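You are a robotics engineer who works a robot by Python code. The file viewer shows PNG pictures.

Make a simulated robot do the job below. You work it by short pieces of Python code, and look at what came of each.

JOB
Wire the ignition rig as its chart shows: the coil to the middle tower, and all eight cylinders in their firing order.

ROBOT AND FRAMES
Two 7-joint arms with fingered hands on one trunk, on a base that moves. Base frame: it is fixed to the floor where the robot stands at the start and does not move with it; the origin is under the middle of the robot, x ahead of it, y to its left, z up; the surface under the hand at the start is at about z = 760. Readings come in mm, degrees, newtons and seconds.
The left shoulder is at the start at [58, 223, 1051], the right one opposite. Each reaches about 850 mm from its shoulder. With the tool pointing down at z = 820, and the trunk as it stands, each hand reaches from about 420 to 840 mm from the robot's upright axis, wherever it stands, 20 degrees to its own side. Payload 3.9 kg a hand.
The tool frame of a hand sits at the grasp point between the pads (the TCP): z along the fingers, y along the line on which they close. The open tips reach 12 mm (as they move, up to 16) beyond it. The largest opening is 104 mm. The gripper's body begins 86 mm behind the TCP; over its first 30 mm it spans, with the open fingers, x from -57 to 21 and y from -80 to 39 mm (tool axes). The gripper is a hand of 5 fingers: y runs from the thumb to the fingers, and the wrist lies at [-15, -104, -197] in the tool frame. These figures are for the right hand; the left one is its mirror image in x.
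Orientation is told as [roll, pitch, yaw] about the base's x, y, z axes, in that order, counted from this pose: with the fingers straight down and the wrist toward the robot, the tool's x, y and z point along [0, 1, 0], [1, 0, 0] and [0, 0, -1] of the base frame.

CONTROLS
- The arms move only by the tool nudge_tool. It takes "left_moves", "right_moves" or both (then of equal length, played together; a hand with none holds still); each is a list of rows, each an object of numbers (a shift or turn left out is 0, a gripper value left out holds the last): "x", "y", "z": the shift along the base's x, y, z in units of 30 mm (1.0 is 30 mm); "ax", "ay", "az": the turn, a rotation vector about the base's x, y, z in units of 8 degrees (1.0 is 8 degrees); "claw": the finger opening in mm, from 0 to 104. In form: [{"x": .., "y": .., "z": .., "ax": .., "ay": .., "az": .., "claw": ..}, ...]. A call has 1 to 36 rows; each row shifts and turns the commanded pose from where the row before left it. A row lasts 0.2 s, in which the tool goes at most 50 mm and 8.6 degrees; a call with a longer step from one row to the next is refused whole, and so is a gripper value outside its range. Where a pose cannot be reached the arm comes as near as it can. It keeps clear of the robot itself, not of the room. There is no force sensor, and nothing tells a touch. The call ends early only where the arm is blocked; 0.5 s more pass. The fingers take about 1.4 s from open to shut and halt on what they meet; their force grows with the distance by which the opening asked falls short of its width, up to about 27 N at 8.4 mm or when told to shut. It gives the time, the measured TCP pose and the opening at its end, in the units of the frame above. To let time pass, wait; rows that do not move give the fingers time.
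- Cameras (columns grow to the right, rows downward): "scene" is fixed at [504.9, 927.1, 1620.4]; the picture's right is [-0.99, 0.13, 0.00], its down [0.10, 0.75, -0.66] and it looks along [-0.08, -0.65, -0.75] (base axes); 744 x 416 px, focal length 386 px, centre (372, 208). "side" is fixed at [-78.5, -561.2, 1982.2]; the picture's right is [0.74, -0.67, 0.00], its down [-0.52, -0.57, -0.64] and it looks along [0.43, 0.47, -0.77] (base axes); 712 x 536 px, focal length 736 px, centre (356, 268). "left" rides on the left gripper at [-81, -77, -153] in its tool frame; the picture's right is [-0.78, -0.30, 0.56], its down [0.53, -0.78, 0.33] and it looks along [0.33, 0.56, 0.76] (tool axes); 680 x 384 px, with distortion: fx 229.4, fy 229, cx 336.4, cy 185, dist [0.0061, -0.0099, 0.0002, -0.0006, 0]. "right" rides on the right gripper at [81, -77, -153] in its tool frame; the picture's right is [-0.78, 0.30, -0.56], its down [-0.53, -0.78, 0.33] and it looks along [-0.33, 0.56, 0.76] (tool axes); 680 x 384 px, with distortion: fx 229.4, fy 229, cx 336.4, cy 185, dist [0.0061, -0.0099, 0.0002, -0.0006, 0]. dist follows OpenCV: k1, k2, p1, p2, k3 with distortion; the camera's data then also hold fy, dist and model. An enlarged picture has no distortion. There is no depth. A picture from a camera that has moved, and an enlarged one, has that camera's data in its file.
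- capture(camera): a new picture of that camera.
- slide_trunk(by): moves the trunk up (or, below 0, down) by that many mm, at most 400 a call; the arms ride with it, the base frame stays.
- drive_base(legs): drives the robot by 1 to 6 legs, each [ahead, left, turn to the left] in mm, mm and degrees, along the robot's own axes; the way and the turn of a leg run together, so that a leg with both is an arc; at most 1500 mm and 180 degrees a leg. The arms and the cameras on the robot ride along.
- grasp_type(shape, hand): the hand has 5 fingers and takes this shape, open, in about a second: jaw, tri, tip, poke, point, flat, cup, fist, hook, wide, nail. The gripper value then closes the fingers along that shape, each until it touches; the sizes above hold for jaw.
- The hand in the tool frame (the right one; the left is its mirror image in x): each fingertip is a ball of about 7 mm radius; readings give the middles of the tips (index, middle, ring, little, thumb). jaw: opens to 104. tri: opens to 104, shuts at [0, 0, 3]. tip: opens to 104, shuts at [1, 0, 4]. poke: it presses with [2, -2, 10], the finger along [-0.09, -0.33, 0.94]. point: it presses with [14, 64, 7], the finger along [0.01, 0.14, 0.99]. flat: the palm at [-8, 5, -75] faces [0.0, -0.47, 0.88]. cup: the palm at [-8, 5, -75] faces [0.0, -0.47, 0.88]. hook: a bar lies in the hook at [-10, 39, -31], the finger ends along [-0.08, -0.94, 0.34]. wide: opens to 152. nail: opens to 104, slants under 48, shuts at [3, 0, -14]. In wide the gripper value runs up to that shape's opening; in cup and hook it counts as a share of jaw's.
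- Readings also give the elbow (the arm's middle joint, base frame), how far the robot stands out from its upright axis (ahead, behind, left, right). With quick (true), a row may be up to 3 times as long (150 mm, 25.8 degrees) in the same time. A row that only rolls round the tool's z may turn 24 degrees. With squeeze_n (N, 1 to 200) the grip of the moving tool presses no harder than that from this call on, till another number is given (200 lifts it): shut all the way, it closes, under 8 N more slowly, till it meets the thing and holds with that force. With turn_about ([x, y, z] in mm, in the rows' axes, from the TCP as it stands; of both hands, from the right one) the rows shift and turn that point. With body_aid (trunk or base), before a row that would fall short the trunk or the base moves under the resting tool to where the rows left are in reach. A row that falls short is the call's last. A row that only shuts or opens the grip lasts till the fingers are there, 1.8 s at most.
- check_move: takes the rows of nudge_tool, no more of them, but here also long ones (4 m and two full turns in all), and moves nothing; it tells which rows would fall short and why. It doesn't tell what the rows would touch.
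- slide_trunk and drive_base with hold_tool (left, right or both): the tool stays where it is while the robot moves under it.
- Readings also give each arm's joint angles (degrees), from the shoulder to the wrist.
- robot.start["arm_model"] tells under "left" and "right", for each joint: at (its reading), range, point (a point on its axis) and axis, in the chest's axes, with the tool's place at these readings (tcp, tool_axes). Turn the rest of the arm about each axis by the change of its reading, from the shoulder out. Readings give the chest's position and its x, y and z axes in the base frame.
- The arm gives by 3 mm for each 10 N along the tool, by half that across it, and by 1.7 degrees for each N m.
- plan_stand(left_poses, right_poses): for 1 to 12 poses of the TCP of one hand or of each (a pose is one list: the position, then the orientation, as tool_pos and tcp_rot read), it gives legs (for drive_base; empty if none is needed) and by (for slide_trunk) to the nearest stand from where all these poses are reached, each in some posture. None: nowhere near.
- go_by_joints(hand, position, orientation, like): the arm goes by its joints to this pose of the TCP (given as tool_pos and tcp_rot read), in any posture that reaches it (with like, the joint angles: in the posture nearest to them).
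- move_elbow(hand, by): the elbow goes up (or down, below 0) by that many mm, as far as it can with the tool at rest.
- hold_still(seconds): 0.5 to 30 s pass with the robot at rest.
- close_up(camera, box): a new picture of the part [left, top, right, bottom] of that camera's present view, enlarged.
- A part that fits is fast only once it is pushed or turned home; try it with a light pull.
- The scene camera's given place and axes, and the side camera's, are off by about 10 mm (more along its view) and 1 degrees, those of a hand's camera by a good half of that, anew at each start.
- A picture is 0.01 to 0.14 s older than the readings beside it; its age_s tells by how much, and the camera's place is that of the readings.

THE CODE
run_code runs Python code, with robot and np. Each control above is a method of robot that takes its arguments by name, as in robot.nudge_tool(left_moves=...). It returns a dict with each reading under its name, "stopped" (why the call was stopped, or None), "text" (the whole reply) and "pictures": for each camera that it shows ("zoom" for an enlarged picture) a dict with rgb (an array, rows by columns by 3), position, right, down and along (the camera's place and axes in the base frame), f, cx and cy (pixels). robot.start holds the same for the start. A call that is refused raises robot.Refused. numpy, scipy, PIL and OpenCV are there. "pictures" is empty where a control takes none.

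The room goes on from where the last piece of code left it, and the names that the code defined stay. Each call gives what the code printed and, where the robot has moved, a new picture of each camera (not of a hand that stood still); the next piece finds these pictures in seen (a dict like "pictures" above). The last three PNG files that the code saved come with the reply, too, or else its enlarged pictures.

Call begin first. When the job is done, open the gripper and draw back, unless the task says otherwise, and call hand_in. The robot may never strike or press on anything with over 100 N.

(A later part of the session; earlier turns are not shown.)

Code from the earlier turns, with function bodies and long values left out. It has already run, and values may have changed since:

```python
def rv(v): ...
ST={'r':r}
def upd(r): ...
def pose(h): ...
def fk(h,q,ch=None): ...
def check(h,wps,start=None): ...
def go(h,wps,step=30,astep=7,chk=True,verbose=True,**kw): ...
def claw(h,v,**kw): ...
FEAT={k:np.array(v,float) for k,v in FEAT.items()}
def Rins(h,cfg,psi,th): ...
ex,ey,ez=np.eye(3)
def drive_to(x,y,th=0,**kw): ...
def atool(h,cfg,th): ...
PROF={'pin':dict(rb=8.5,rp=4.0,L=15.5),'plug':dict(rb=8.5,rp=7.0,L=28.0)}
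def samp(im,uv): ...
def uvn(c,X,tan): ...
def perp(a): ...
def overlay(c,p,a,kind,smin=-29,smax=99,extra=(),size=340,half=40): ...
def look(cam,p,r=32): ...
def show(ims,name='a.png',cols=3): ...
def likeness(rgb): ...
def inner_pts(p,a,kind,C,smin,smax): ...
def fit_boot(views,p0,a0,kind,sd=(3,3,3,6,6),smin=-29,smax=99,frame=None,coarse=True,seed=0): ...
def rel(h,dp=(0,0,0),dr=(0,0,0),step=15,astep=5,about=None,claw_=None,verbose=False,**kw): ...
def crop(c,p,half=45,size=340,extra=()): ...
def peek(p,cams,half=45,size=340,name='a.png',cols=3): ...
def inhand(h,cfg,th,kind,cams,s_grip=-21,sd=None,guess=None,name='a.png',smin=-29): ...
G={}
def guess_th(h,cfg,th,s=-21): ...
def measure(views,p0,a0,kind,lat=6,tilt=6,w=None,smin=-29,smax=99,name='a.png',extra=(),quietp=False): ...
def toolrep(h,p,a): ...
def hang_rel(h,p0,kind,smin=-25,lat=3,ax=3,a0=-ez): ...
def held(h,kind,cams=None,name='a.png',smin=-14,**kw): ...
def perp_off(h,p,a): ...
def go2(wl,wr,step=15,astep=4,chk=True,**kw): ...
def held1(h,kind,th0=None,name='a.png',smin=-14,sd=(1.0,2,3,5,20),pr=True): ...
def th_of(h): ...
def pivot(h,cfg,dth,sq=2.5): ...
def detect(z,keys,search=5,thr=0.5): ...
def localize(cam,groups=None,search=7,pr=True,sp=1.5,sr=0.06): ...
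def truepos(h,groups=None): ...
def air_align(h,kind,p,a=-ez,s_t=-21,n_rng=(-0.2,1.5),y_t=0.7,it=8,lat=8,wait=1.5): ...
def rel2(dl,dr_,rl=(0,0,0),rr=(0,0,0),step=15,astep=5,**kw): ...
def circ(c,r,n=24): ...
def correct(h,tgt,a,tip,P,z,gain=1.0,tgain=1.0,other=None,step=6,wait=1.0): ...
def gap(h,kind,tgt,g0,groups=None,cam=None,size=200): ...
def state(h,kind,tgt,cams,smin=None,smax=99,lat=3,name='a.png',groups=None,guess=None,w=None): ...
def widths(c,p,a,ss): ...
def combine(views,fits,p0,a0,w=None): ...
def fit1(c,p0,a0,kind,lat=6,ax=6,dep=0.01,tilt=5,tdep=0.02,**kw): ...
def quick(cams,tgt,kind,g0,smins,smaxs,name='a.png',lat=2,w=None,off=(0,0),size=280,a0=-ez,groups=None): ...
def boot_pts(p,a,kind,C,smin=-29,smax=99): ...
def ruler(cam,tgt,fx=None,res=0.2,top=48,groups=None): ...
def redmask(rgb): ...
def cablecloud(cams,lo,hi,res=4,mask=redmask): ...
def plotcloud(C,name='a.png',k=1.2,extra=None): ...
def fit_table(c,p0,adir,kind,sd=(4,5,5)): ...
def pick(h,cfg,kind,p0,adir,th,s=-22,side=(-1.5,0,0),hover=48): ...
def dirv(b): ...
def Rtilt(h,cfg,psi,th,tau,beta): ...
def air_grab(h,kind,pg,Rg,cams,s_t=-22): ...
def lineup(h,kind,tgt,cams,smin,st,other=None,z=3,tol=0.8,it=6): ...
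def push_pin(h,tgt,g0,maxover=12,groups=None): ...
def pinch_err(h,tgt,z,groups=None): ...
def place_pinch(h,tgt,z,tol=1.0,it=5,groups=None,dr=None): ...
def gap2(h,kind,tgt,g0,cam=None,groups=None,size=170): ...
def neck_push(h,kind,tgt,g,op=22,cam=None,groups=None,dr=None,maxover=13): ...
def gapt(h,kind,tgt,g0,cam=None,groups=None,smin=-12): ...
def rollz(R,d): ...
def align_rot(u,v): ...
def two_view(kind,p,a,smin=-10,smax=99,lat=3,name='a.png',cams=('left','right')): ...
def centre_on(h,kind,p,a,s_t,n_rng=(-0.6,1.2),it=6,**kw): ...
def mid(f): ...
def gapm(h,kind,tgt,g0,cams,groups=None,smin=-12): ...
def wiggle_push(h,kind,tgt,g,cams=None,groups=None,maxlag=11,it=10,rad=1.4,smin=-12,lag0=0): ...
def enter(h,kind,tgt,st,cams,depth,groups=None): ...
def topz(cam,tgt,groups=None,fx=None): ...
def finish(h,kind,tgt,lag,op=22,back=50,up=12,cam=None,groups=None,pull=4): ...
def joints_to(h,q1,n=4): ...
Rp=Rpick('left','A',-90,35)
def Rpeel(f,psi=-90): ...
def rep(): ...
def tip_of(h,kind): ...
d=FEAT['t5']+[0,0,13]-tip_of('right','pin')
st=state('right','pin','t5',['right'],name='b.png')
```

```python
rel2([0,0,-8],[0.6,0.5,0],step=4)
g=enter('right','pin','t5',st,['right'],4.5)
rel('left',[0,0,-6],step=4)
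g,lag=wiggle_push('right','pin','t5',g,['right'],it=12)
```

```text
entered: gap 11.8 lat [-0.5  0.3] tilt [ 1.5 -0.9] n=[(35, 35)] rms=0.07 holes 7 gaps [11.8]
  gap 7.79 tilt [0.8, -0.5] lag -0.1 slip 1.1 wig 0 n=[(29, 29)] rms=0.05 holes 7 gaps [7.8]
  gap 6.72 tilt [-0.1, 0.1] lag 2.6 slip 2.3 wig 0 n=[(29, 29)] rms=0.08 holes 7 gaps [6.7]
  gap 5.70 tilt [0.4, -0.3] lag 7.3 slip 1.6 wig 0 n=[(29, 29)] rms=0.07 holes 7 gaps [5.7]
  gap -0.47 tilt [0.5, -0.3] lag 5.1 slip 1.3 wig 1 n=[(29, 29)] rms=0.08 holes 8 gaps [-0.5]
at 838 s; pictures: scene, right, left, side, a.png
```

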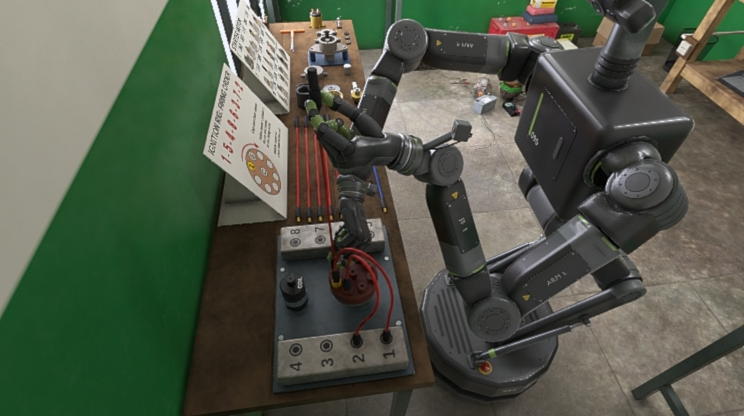

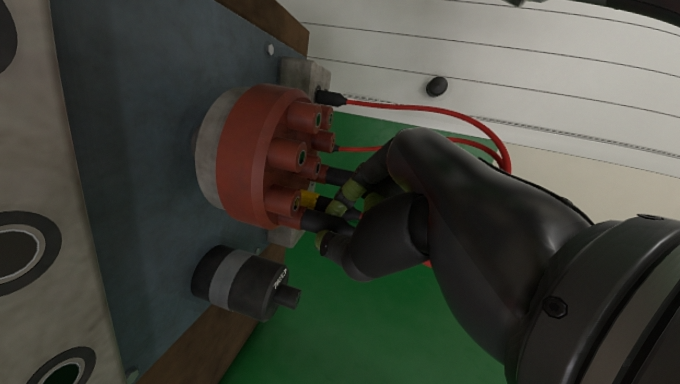

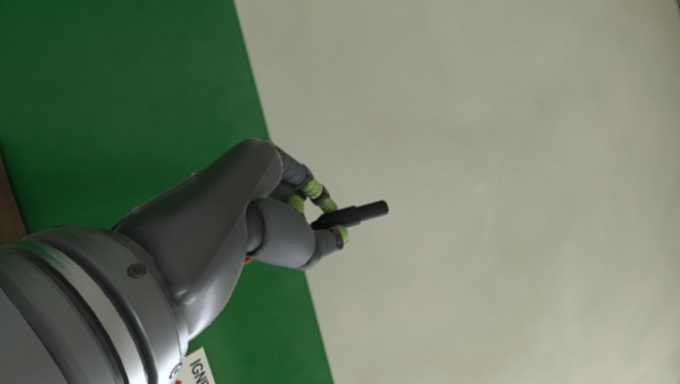

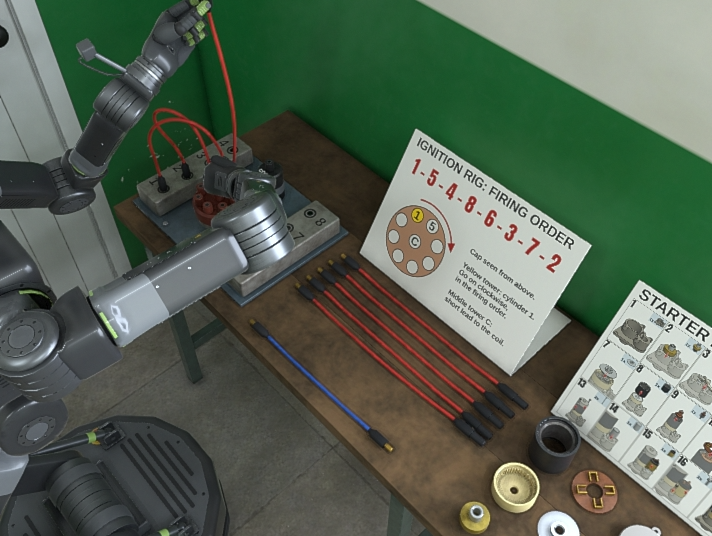

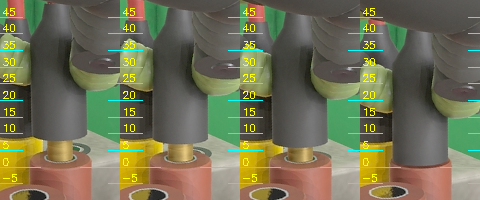

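```python
_=finish('right','pin','t5',lag,op=22);rep()
```

```text
pressed top None [508.4 443.8 892.4]
  pulled top 41.3 [508.  443.3 894. ]
  free top None
t 843.7 base [-44.7, 332.0, -0.5] chest [-58.7, 332.0, 1156.3] [-271.0, 120.0]
  left [506.1, 441.4, 1303.0] [-125.0, 0.2, 49.8] op 16.1 q [48.4, 13.2, -28.5, 119.3, -32.1, -54.2, 153.8] elb [221.6, 619.0, 941.0]
  right [468.2, 415.6, 905.3] [-53.5, 0.1, 124.9] op 24.8 q [103.4, 18.9, -126.3, 93.2, 34.4, 9.9, -6.3] elb [286.9, 13.4, 1197.6]
at 844 s; pictures: scene, right, side, a.png
```

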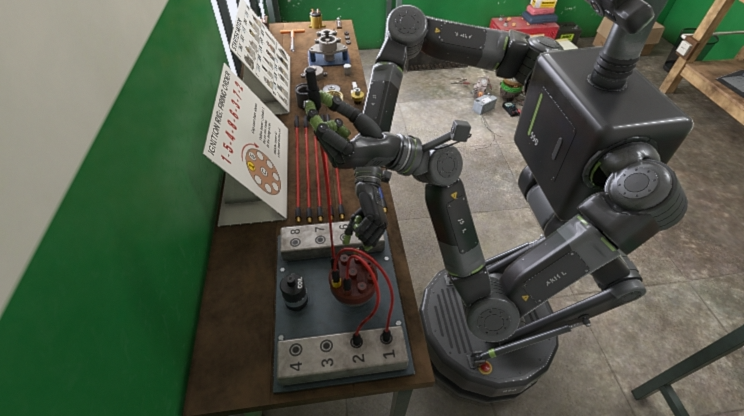

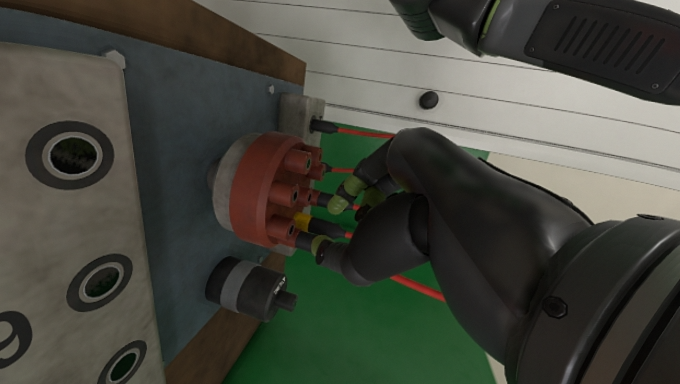

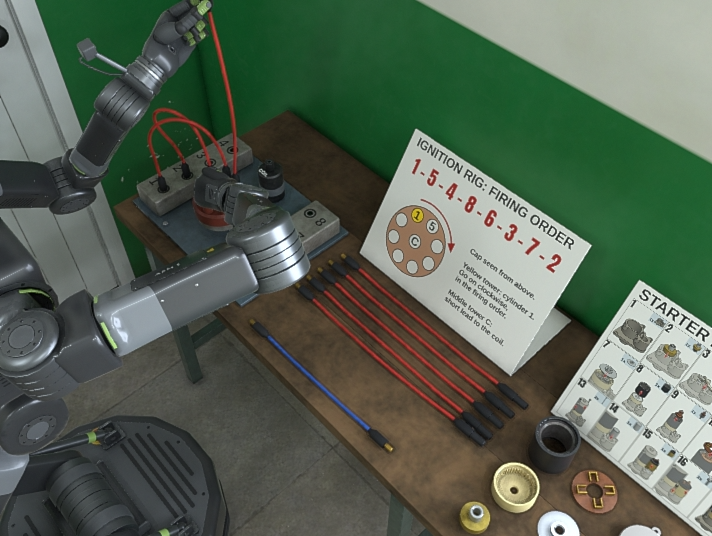

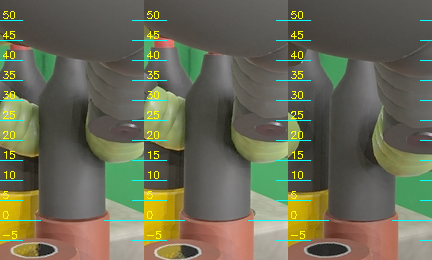

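```python
go('right',[([440,370,935],None or pose('right')[1]),([470,200,960],Rins('right','A',35,35))],step=20)
drive_to(-60,200,hold_tool='left');rep()
def arch_path(tw,psi_r,phi,psi_f,betas=(20,45,70,95,120,150,180),L=365,hs=0.78,up=50,sg=1,th=35):
    W=[];T=FEAT[tw]+[0,0,41];R0=Rins('left','B',psi_r,-th);hd=np.array([np.cos(np.radians(psi_r)),np.sin(np.radians(psi_r)),0])
    for b in betas:
        br=np.radians(b);f=(b/180)**1.5;ph=np.radians(psi_r-90*sg+(phi-(psi_r-90*sg))*f);u=np.array([np.cos(ph),np.sin(ph),0])
        R=rv([0,0,(psi_f-psi_r)*f])@rv(sg*b*hd)@R0;a=R@atool('left','A',th)
        W.append((T+u*hs*L/br*(1-np.cos(br))+ez*(L/br*np.sin(br)+up*(b/180)**2)+18.5*a,R))
    return W
W=arch_path('t5',-40,-127,-10)
for P,R in W: print(P.round(),(R@atool('left','A',35)).round(2),'wrist',(P+R@[15,-104,-197]).round(),'cam',(P+R@[-81,-77,-153]).round())
W.append((FEAT['w5']+[0,0,75],Rins('left','A',25,35)))
print(check('left',W)[1][:400])
```

```text
right at [468.5 198.1 961.4] [-54.9  -0.3 124.9] err [-1.5 -1.9  1.4] [ 0.2  0.3 -0.1] q [116.5, 48.5, -136.7, 99.1, 7.9, 32.8, 9.5] elb [188.8, -130.1, 1231.5]
base [-64.5, 197.2, -0.6] L [507.0, 438.2, 1305.9] R [453.6, 66.7, 960.8] out [590.0, 383.0, 467.0, 540.0] t 850.5
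t 850.5 base [-64.5, 197.2, -0.6] chest [-74.6, 201.0, 1155.4] [-271.0, 121.0]
  left [507.0, 438.2, 1305.9] [-125.0, 0.1, 49.6] op 16.6 q [44.1, 32.0, -15.4, 118.3, -14.9, -42.6, 157.3] elb [166.1, 590.7, 952.8]
  right [453.6, 66.7, 960.8] [-54.9, -0.3, 124.8] op 24.8 q [117.1, 48.4, -136.7, 99.3, 7.8, 32.7, 9.8] elb [173.1, -264.2, 1231.1]
[ 474.  402. 1286.] [-0.2 -0.3  0.9] wrist [ 321.  455. 1133.] cam [ 300.  459. 1240.]
[ 435.  352. 1256.] [-0.4 -0.6  0.7] wrist [ 320.  455. 1094.] cam [ 273.  422. 1186.]
[ 404.  311. 1205.] [-0.5 -0.8  0.3] wrist [ 319.  463. 1065.] cam [ 256.  399. 1126.]
[ 384.  283. 1142.] [-0.5 -0.9 -0.1] wrist [ 314.  474. 1050.] cam [ 246.  390. 1068.]
[ 377.  270. 1075.] [-0.3 -0.8 -0.5] wrist [ 302.  479. 1047.] cam [ 243.  391. 1019.]
[383. 275. 999.] [-0.1 -0.5 -0.9] wrist [ 282.  466. 1056.] cam [242. 400. 979.]
[401. 300. 942.] [ 0. -0. -1.] wrist [ 269.  429. 1068.] cam [245. 406. 964.]
every row is in reach
left fingertips at the last pose, as now bent (base frame): [[425.0, 306.0, 886.0], [375.0, 304.0, 929.0], [378.0, 308.0, 946.0], [380.0, 310.0, 959.0], [412.0, 329.0, 886.0]]
at 851 s; pictures: scene, right, left, side
```

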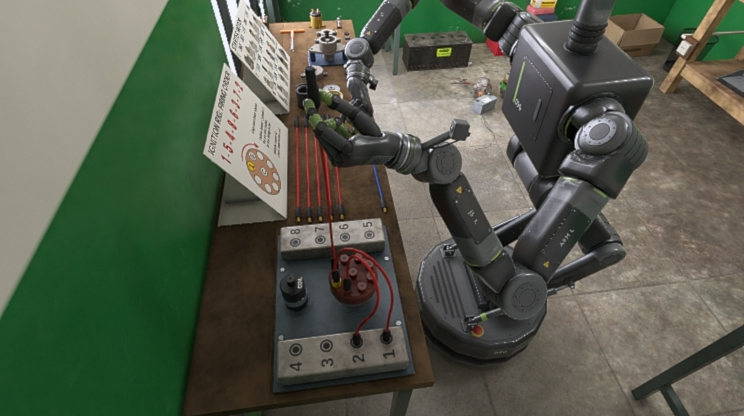

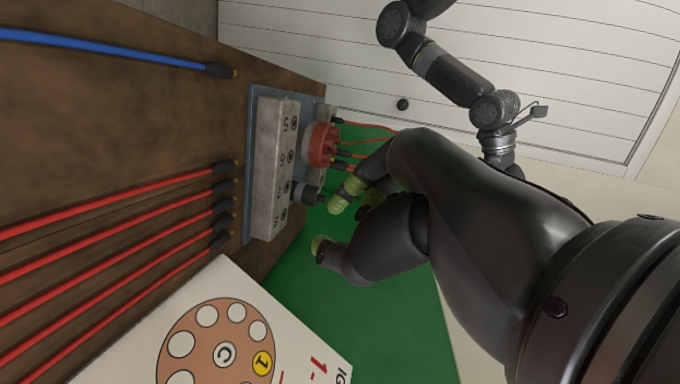

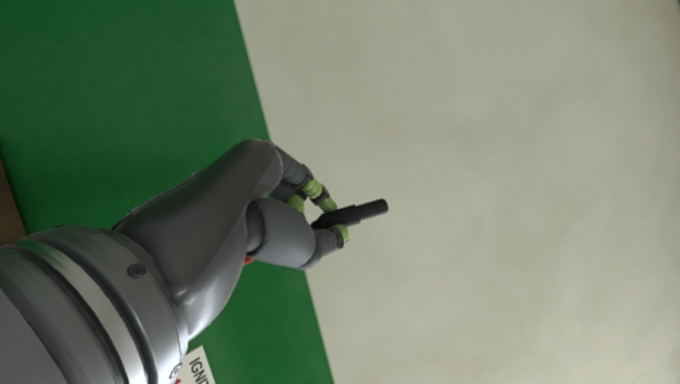

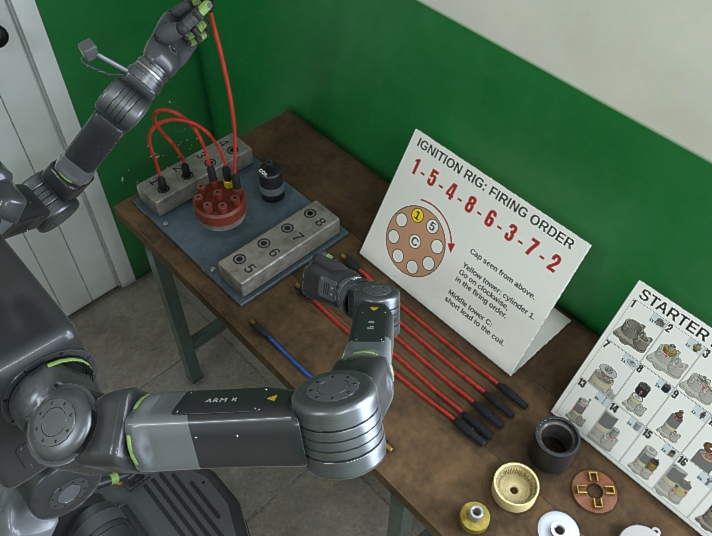

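```python
ims=[]
go('left',W[:4],step=18,astep=6);ims.append(held1('left','plug',sd=(2,3,3,5,8),name=None)[2])
go('left',W[4:7],step=18,astep=6);ims.append(held1('left','plug',sd=(2,3,3,5,8),name=None)[2]);show(ims)
```

```text
left at [ 384.9  284.2 1141.5] [  55.7  -84.9 -119.2] err [ 0.8  1.1 -0.9] [ 0.1 -0.1 -0. ] q [20.5, 20.6, -3.4, 116.5, -55.1, 39.8, 109.1] elb [77.7, 533.8, 866.4]
  t 854.7 op 17.0 n=[(78, 81)] rms=0.13 left in tool: shoulder [-18.4   4.7  17.6] th 34.4 ay -2.0 grip s -23.0 axis pt [0.5 5.5 4.6]
left at [400.3 300.2 941.2] [ 55.2  -0.2 -99.8] err [-0.6  0.2 -1.1] [-0.2 -0.2  0.2] q [26.6, 41.4, -27.2, 128.2, -123.5, 56.1, 112.2] elb [84.9, 627.9, 928.8]
  t 858.5 op 17.6 n=[(73, 81)] rms=0.18 left in tool: shoulder [-16.6   9.1  23.7] th 26.0 ay -1.6 grip s -23.5 axis pt [ 4.5  9.7 13.4]
at 859 s; pictures: scene, left, side, a.png
```

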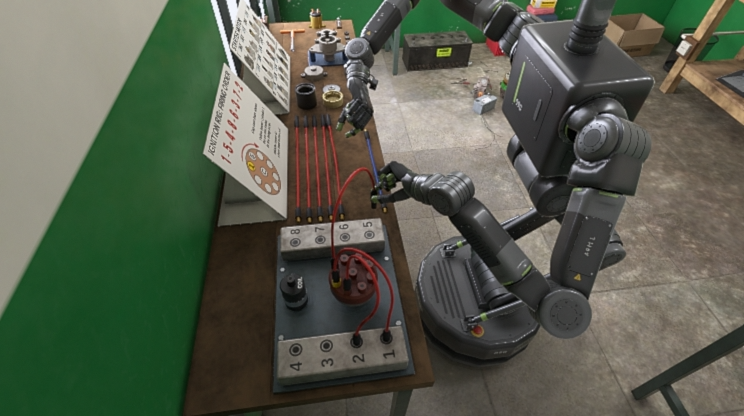

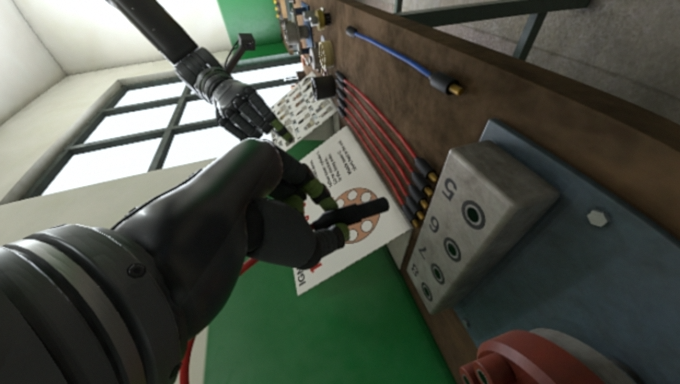

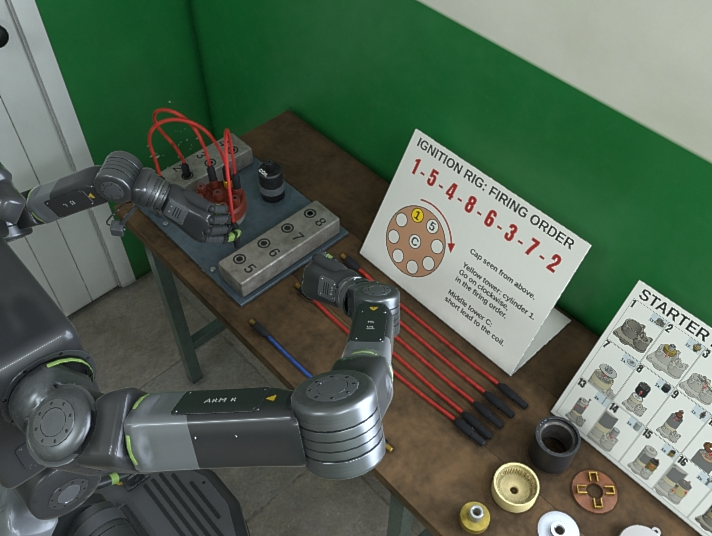

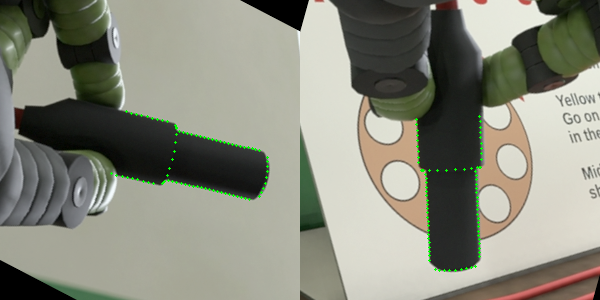

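```python
G['left']=(np.array([-17.9,4.9,16.5]),atool('left','A',35))
def to_hover(h,kind,tgt,R,z,step=12):
    pt,at=G[h];P=FEAT[tgt]+[0,0,z]-R@(pt+PROF[kind]['L']*at);go(h,[(P,R)],step=step,astep=5);upd(robot.hold_still(seconds=1))
to_hover('left','plug','w5',Rins('left','A',-5,35),16)
peek(FEAT['w5']+[0,0,35],['left','scene','side','right'],half=55,name='b.png',cols=4)
st=state('left','plug','w5',['left','scene'],smin=[-12,-8])
```

```text
left at [413.7 326.9 881. ] [ 54.8   0.4 -95.3] err [ 1.7  1.3 -1.5] [ 0.4  0.2 -0.3] q [18.4, 41.6, -26.5, 122.9, -127.9, 48.3, 107.8] elb [50.7, 631.8, 917.5]
boot [414.3 320.4 857.9] axis% [   0.8   -0.1 -100. ] miss [(-0.0, 0.0), (0.0, -0.2)] ang [-0.0, -0.0] ['n=[(73, 79)] rms=0.11', 'n=[(55, 63)] rms=0.19']
  tip-hole [-0.3, -0.13, 15.85] shoulder-hole [-0.5, -0.1, 43.5] tilt [0.5, -0.0] | th 35.8 ay 0.4 s -21.5 axpt [-1.   6.1  2.1] op 17.7 holes [6, 99]
at 861 s; pictures: scene, left, side, b.png, a.png
```

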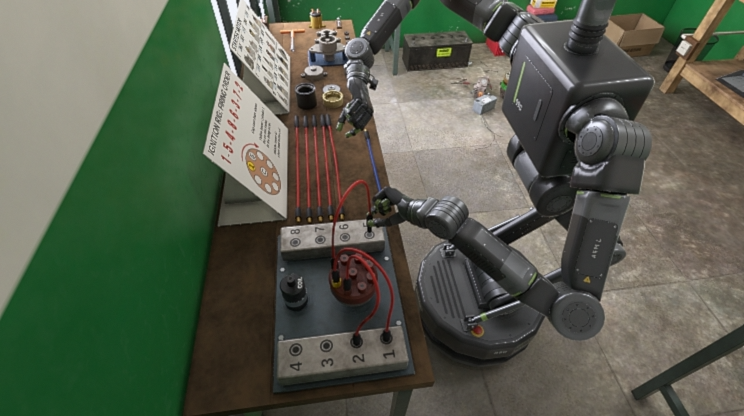

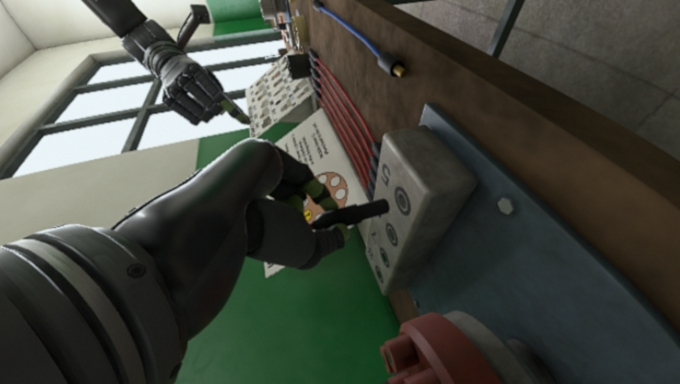

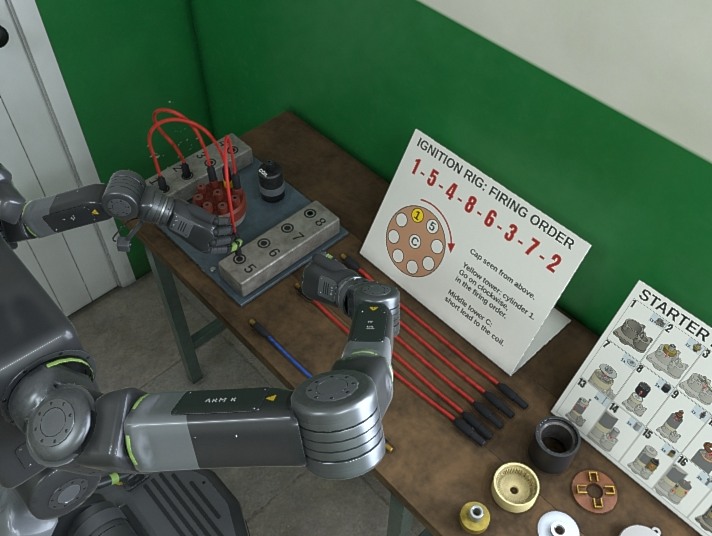

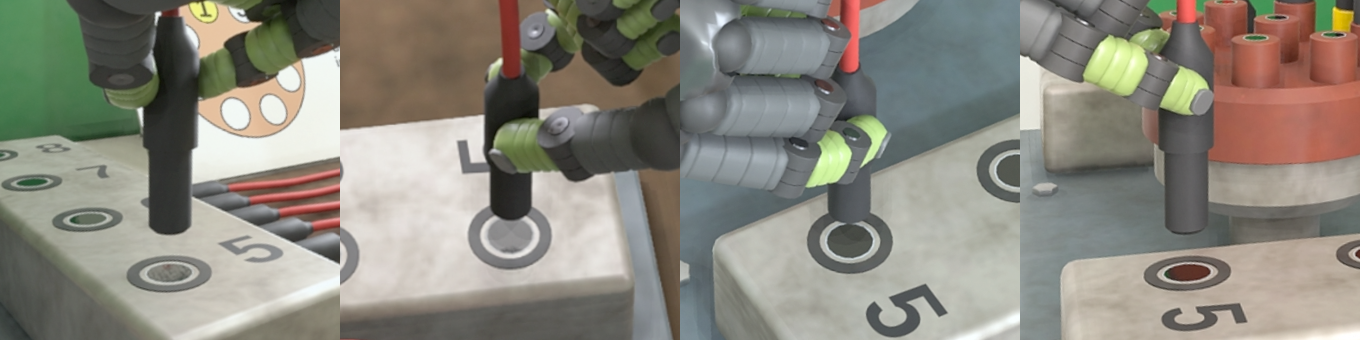

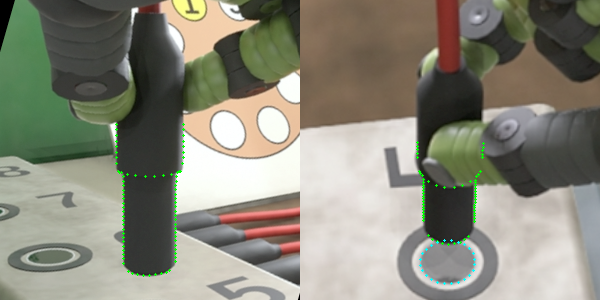

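```python
cams=['left','right'];sm=[-12,-10]
st=state('left','plug','w5',cams,smin=sm,name='b.png')
st=lineup('left','plug','w5',cams,sm,st,z=4.5,tol=0.9)
g=enter('left','plug','w5',st,cams,7)
g,lag=wiggle_push('left','plug','w5',g,cams,it=12)
```

```text
boot [414.3 320.3 857.8] axis% [   0.6   -0.  -100. ] miss [(-0.0, -0.1), (-0.0, 0.1)] ang [0.0, 0.0] ['n=[(72, 79)] rms=0.14', 'n=[(74, 75)] rms=0.08']
  tip-hole [-0.3, -0.13, 15.76] shoulder-hole [-0.5, -0.1, 43.5] tilt [0.4, -0.0] | th 35.7 ay 0.3 s -21.6 axpt [-0.9  6.1  2.1] op 17.7 holes [6, 7]
boot [414.3 319.1 846.8] axis% [   0.4    0.3 -100. ] miss [(0.0, 0.0), (0.0, -0.0)] ang [-0.0, -0.0] ['n=[(72, 79)] rms=0.13', 'n=[(70, 75)] rms=0.13']
  tip-hole [-0.36, -1.27, 4.72] shoulder-hole [-0.5, -1.3, 32.4] tilt [0.2, 0.1] | th 35.5 ay 0.2 s -20.6 axpt [-0.7  4.3  2.5] op 17.7 holes [3, 7]
boot [415.9 321.2 846.6] axis% [   2.    -2.4 -100. ] miss [(0.0, 0.0), (0.0, -0.0)] ang [0.0, 0.0] ['n=[(74, 79)] rms=0.13', 'n=[(73, 75)] rms=0.13']
  tip-hole [1.63, 0.01, 4.49] shoulder-hole [1.1, 0.7, 32.2] tilt [1.2, -1.4] | th 36.6 ay 1.7 s -20.1 axpt [0.7 2.5 4.3] op 16.2 holes [3, 7]
boot [415.4 320.3 846.8] axis% [   0.4   -0.6 -100. ] miss [(-0.0, -0.0), (-0.0, 0.0)] ang [0.0, 0.0] ['n=[(72, 79)] rms=0.10', 'n=[(69, 75)] rms=0.13']
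  tip-hole [0.75, -0.35, 4.74] shoulder-hole [0.6, -0.2, 32.4] tilt [0.2, -0.4] | th 36.6 ay 1.8 s -21.5 axpt [0.1 2.7 3.4] op 16.8 holes [5, 7]
  entered: gap 21.0 lat [-0.2 -0.3] tilt [ 0.2 -0.1] n=[(51, 54)] rms=0.10 holes 4 gaps [21.0, 20.6]
  gap 18.45 tilt [0.4, 1.4] lag -0.6 slip 3.0 wig 0 n=[(41, 44)] rms=0.10 holes 4 gaps [18.5, 17.6]
  gap 13.56 tilt [0.6, 1.1] lag 0.9 slip 1.7 wig 0 n=[(38, 42)] rms=0.09 holes 4 gaps [13.6, 12.9]
  gap 11.13 tilt [-0.2, 1.2] lag 3.5 slip 1.6 wig 0 n=[(34, 36)] rms=0.10 holes 4 gaps [11.1, 10.4]
  gap 9.70 tilt [1.4, 0.3] lag 6.1 slip 2.6 wig 0 n=[(30, 32)] rms=0.11 holes 4 gaps [9.7, 0.9]
  gap 3.81 tilt [1.1, -0.9] lag 6.5 slip 1.2 wig 1 n=[(28, 28)] rms=0.10 holes 4 gaps [3.8, 0.9]
  gap -1.59 tilt [-0.9, 0.7] lag 7.6 slip -0.8 wig 0 n=[(27, 28)] rms=0.23 holes 4 gaps [-1.6, -2.7]
at 876 s; pictures: scene, left, side, b.png, a.png
```

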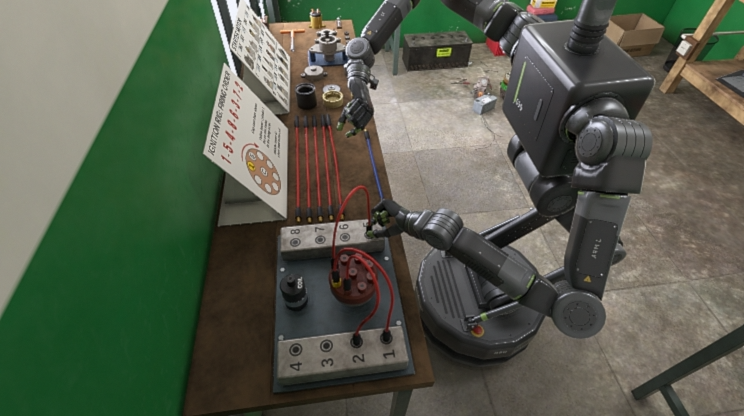

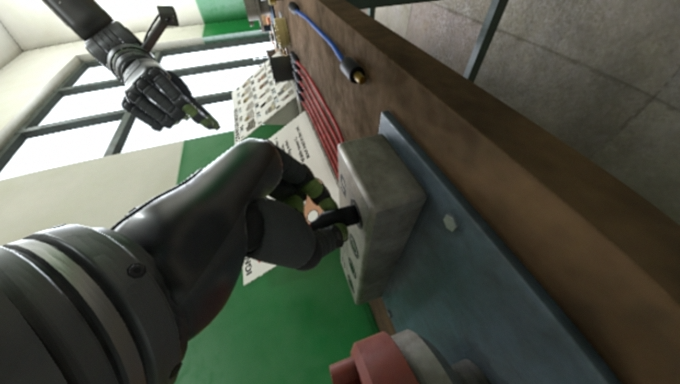

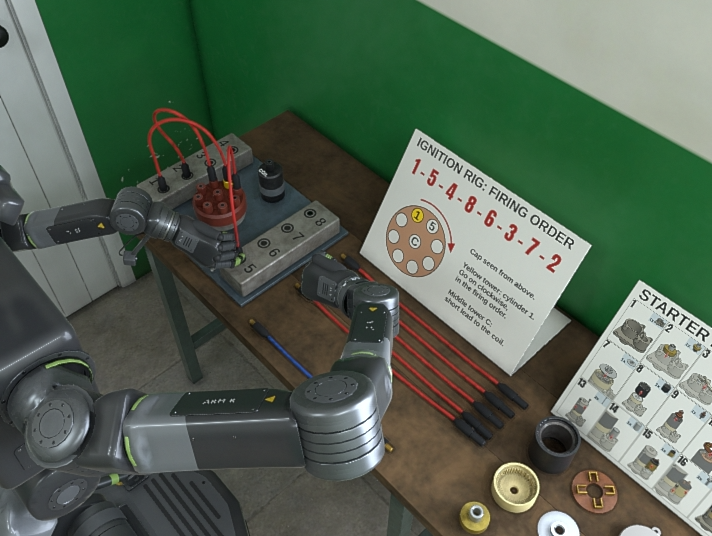

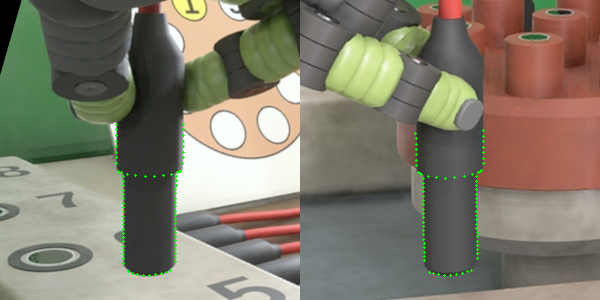

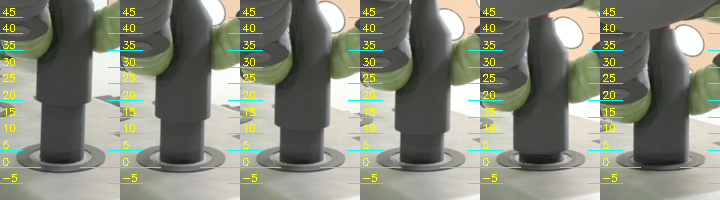

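```python
print(topz('right','w5'))
_=finish('left','plug','w5',lag,op=25,cam='right');rep();print([topz(c,k) for c,k in [('right','w5'),('right','t5')]])
```

```text
40.9
  pressed top 40.9 [413.2 325.7 838. ]
  pulled top 41.4 [415.7 326.  840.8]
  free top 41.4
t 882.0 base [-64.5, 197.4, -0.6] chest [-76.5, 199.4, 1155.5] [-271.0, 121.0]
  left [364.4, 329.4, 852.3] [53.7, 1.5, -95.3] op 24.1 q [8.0, 43.9, -25.1, 128.7, -133.3, 45.7, 109.2] elb [6.1, 642.8, 913.8]
  right [451.8, 67.7, 961.4] [-54.8, -0.2, 124.8] op 24.8 q [117.1, 48.4, -136.7, 99.2, 7.8, 32.8, 9.8] elb [170.1, -262.1, 1232.3]
[41.3, 40.9]
at 882 s; pictures: scene, left, side, a.png
```

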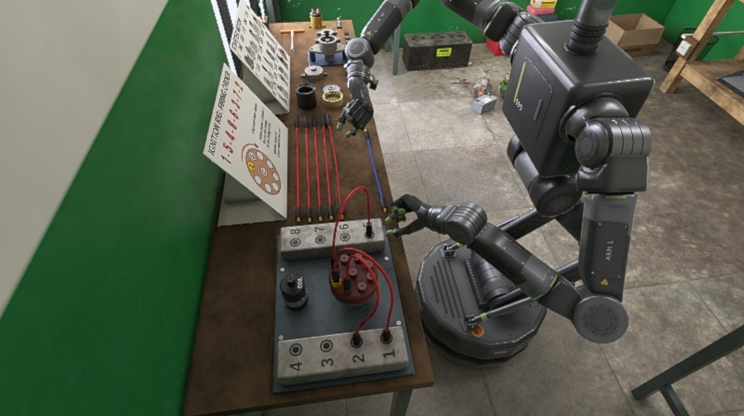

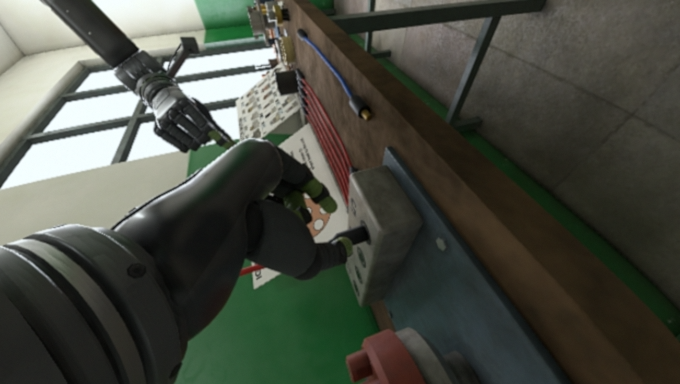

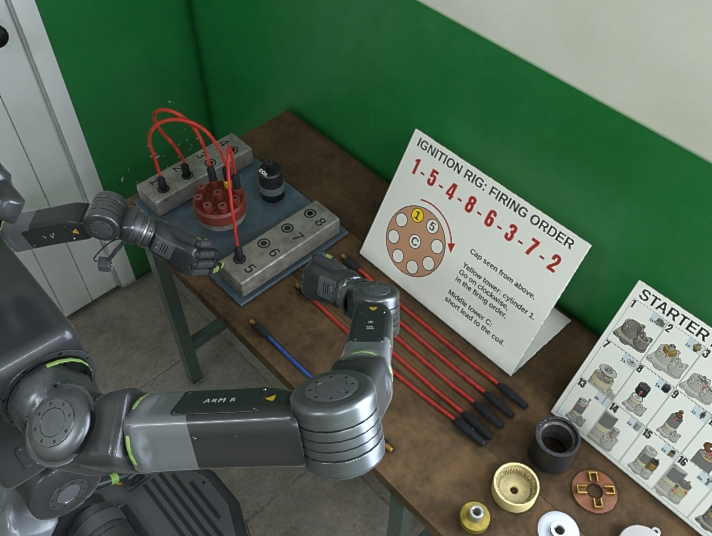

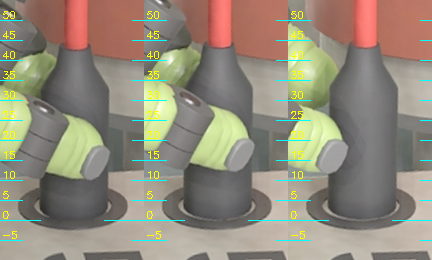

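```python
RL=pose('left')[1];RR=pose('right')[1]
go('left',[([335,332,880],RL),([335,340,1080],RL)],step=25)
go('right',[([430,-50,1130],RR)],step=30)
drive_to(-60,-210);rep()
def jpath(h,q1,n=8):
    q0=np.array(ST['r'][h+'_joint angles']);q1=np.asarray(q1,float)
    for t in np.linspace(0,1,n+1):
        q=q0+(q1-q0)*t;P,R,pts,axs=fk(h,q)
        print(round(t,2),q.round(),P.round(),'elb',pts[3].round(),'wr',pts[5].round(),'cam',(P+R@[-81 if h=='left' else 81,-77,-153]).round())
jpath('left',[115,45,-106,116,55,-50,100])
```

```text
left at [ 336.9  340.1 1078.4] [ 53.5   1.5 -95.3] err [ 1.9  0.1 -1.6] [0.  0.2 0. ] q [44.4, 47.9, -14.9, 142.8, -109.0, 78.7, 134.0] elb [131.7, 656.5, 997.1]
right at [ 432.1  -52.2 1131.2] [-54.8  -0.2 124.8] err [ 2.1 -2.2  1.2] [0. 0. 0.] q [131.5, 66.3, -122.4, 92.6, -18.5, 61.5, 43.1] elb [80.3, -317.2, 1238.2]
base [-62.0, -208.9, -0.5] L [340.4, -68.6, 1079.2] R [436.8, -462.1, 1131.4] out [522.0, 383.0, 541.0, 588.0] t 890.4
t 890.4 base [-62.0, -208.9, -0.5] chest [-71.7, -210.1, 1155.8] [-271.0, 120.0]
  left [340.4, -68.6, 1079.2] [53.5, 1.6, -95.1] op 24.1 q [44.3, 48.5, -15.4, 142.9, -109.1, 77.9, 134.0] elb [129.6, 253.5, 1003.4]
  right [436.8, -462.1, 1131.4] [-55.0, -0.3, 125.0] op 24.8 q [131.5, 66.3, -122.4, 92.6, -18.5, 61.5, 43.0] elb [86.1, -728.6, 1236.4]
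0.0 [  44.   48.  -15.  143. -109.   78.  134.] [ 339.  -69. 1080.] elb [ 132.  253. 1001.] wr [ 199.   45. 1212.] cam [ 176.   23. 1107.]
0.12 [ 53.  48. -27. 140. -89.  62. 130.] [ 285. -157. 1101.] elb [ 156.  248. 1024.] wr [ 218.   22. 1216.] cam [ 171.   -8. 1122.]
0.25 [ 62.  48. -38. 136. -68.  46. 126.] [ 233. -211. 1142.] elb [ 176.  244. 1050.] wr [ 234.   -1. 1219.] cam [ 162.  -35. 1144.]
0.38 [ 71.  47. -49. 133. -48.  30. 121.] [ 214. -241. 1192.] elb [ 193.  240. 1079.] wr [ 249.  -22. 1220.] cam [ 157.  -61. 1176.]
0.5 [ 80.  47. -61. 129. -27.  14. 117.] [ 239. -262. 1231.] elb [ 204.  236. 1110.] wr [ 264.  -40. 1218.] cam [ 166.  -88. 1211.]
0.62 [ 88.  46. -72. 126.  -7.  -2. 113.] [ 302. -274. 1238.] elb [ 211.  233. 1142.] wr [ 278.  -53. 1215.] cam [ 194. -118. 1240.]
0.75 [ 97.  46. -83. 123.  14. -18. 108.] [ 379. -265. 1204.] elb [ 213.  231. 1175.] wr [ 294.  -59. 1212.] cam [ 242. -145. 1254.]
0.88 [106.  45. -95. 119.  34. -34. 104.] [ 444. -221. 1138.] elb [ 209.  229. 1209.] wr [ 311.  -56. 1210.] cam [ 302. -159. 1247.]
1.0 [ 115.   45. -106.  116.   55.  -50.  100.] [ 469. -142. 1066.] elb [ 201.  228. 1242.] wr [ 329.  -45. 1211.] cam [ 360. -149. 1221.]
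at 890 s; pictures: scene, right, left, side
```

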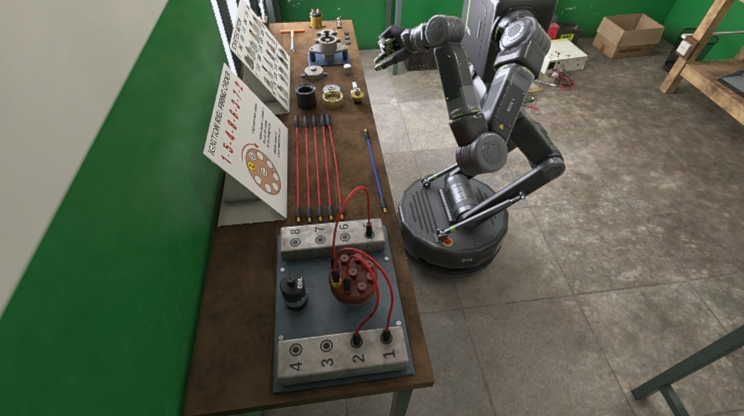

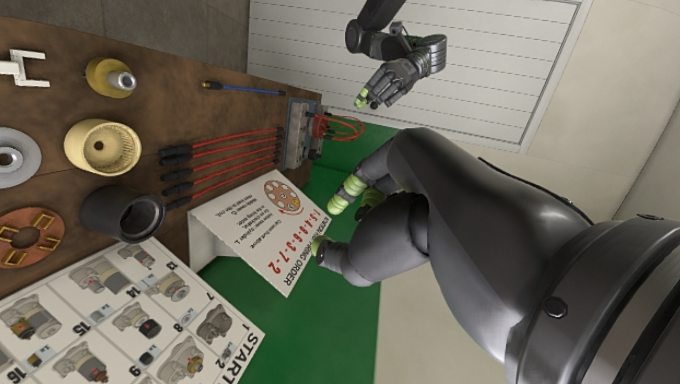

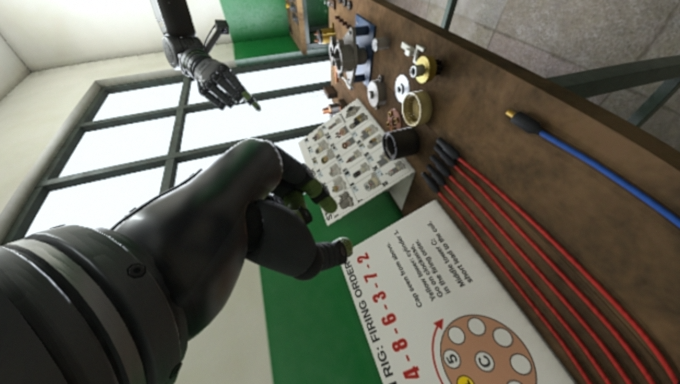

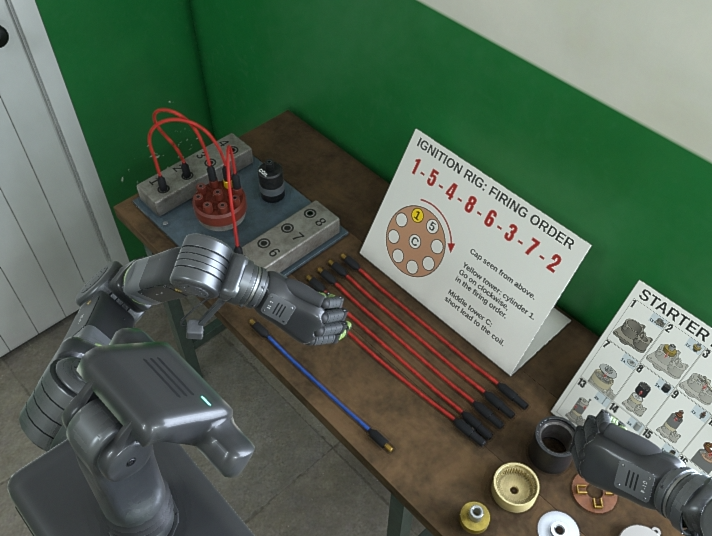

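```python
go('left',[([420,-70,1080],RL)],step=30)
joints_to('left',[115,45,-106,110,55,-50,100],4)
upd(robot.slide_trunk(by=-100,hold_tool='right'));rep()
def survey(xs,y=-256,kind='plug',adir=-90,h='left'):
    ims=[];out=[]
    for x in xs:
        p0=np.array([x,y,768.5]);c=look(h,p0,40);p,a,info=fit_table(c,p0,adir,kind);ims.append(overlay(c,p,a,kind,half=45,size=300));print(p,a*100,info);out.append((p,a))
    show(ims);return out
go('left',[([472,-234,900],Rp),([472,-234,840],Rp)],step=25);claw('left',21.5);upd(robot.hold_still(seconds=0.5))
B=survey([484,510,541])
```

```text
left at [ 421.   -70.5 1078.5] [ 53.5   1.4 -95.1] err [ 1.  -0.5 -1.5] [-0.1  0.2  0.2] q [49.8, 42.5, -21.6, 127.1, -111.5, 75.8, 123.7] elb [164.2, 229.5, 1000.3]
0.25 [322.6, -222.0, 1154.7] [51.0, -29.1, -126.0] [103.2, 54.7, -86.8, 123.0, -28.7, 22.9, 86.1] [174.2, 270.3, 1185.5] 894.4
0.5 [327.0, -266.3, 1232.5] [26.5, -63.9, -106.8] [88.1, 45.5, -70.3, 118.8, -7.2, 11.4, 93.0] [218.2, 230.9, 1132.6] 895.7
0.75 [448.1, -244.7, 1201.9] [-39.5, -50.5, -21.7] [99.8, 44.6, -85.9, 114.7, 12.2, -18.8, 108.0] [215.6, 227.3, 1179.2] 897.1
1.0 [510.9, -116.1, 1072.8] [-28.8, -11.9, 9.3] [117.3, 44.6, -108.9, 110.1, 55.5, -48.6, 101.2] [201.6, 225.6, 1247.9] 898.8
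t 901.1 base [-62.0, -208.9, -0.5] chest [-34.5, -210.5, 1048.0] [-167.0, 225.0]
  left [510.3, -114.9, 973.9] [-28.6, -11.9, 9.2] op 24.1 q [84.5, 43.2, -55.9, 117.4, 47.6, -78.0, 81.9] elb [253.0, 221.4, 986.2]
  right [437.8, -459.3, 1131.4] [-55.0, -0.2, 125.0] op 24.8 q [149.5, 65.7, -115.9, 90.3, -20.2, 70.6, 58.4] elb [102.2, -726.3, 1151.1]
left at [ 471.7 -235.3  839.9] [-35.2  -0.2   0. ] err [-0.3 -1.3 -0.1] [-0.2 -0.2 -0. ] q [70.6, 31.0, -63.5, 112.9, 40.8, -67.6, 86.6] elb [262.2, 164.5, 905.0]
[ 490.8 -255.9  768.7] [   2.8 -100.     1.1] n=[(80, 101)] rms=0.08 x=[-6.3  0.  -0.1 -1.6  0.6]
[ 510.1 -255.6  768.5] [   2.8 -100.     0.2] n=[(81, 101)] rms=0.15 x=[ 0.4  0.  -0.4 -1.6  0.1]
[ 541.6 -255.7  768.5] [  -0.7 -100.     0.2] n=[(73, 101)] rms=0.11 x=[-0.7  0.  -0.3  0.4  0.1]
at 905 s; pictures: scene, left, side, a.png
```

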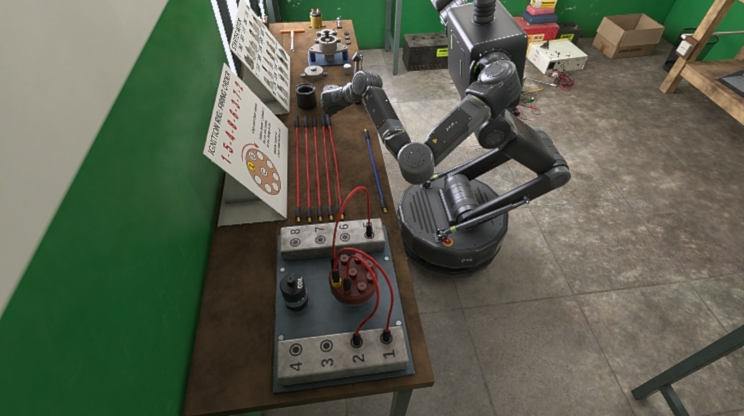

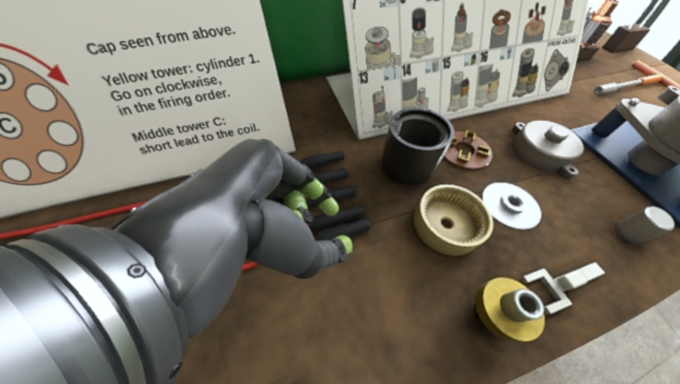

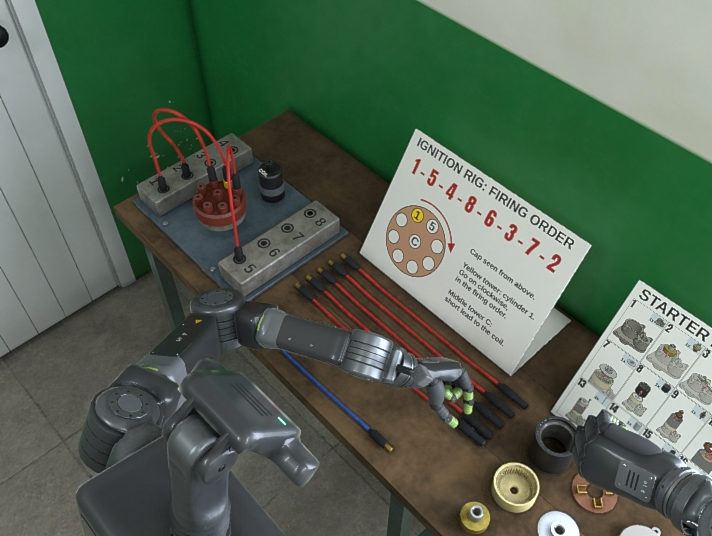

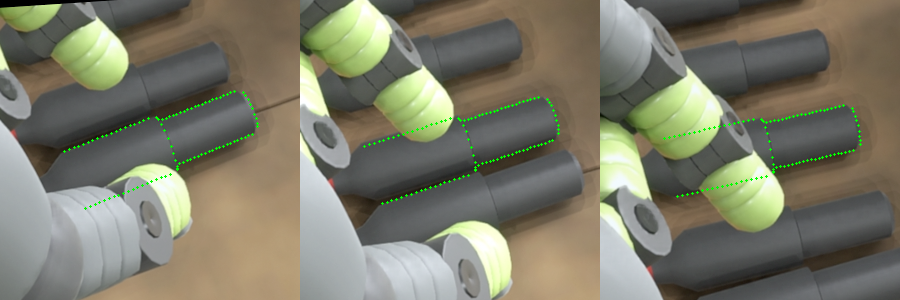

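```python
upd(robot.move_elbow(hand='left',by=160));print(ST['r']['left_elbow'],ST['r']['left_joint angles'])
def split(b1,b2,s=-20,need=37):
    (p1,a1),(p2,a2)=b1,b2;q1=p1+s*a1;q2=p2+s*a2;pitch=q2[0]-q1[0];drag=need-pitch
    if drag<3: return p1
    zf=768.5+np.sqrt(max(15.75**2-(pitch/2)**2,0))+0.3;F=np.array([(q1[0]+q2[0])/2-0.5,q1[1],zf])
    P,R=pose('left');ft=np.array(ST['r']['left_fingertips'][0]);T=F-R@ft
    go('left',[(T+[0,0,14],Rp)],step=12,verbose=False);rel('left',[0,0,-14],step=4);upd(robot.hold_still(seconds=0.5));print('  at',pose('left')[0]-T)
    im=[crop(look('left',F,40),F,45,300)]
    rel('left',[-drag-1,0,-1.5],step=3);im.append(crop(look('left',F,40),F,45,300))
    rel('left',[2,0,25],step=10);show(im,'b.png');return p1-[drag,0,0]
p1=split(B[0],B[1])
go('left',[([462,-234,830],Rp)],step=20,verbose=False);upd(robot.hold_still(seconds=0.5))
B=survey([p1[0],510])
```

```text
[287.7, 177.2, 1067.3] [107.5, 33.7, -107.0, 113.2, 44.2, -44.9, 116.0]
  at [-0.3 -0.4 -0.1]
[ 477.5 -256.8  768.6] [   1.4 -100.     0.6] n=[(82, 101)] rms=0.12 x=[-4.2  0.   0.8 -0.8  0.3]
[ 512.9 -256.7  768.8] [  -0.8 -100.     1.8] n=[(83, 101)] rms=0.12 x=[-3.   0.   0.7  0.4  1. ]
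at 914 s; pictures: scene, left, side, b.png, a.png
```

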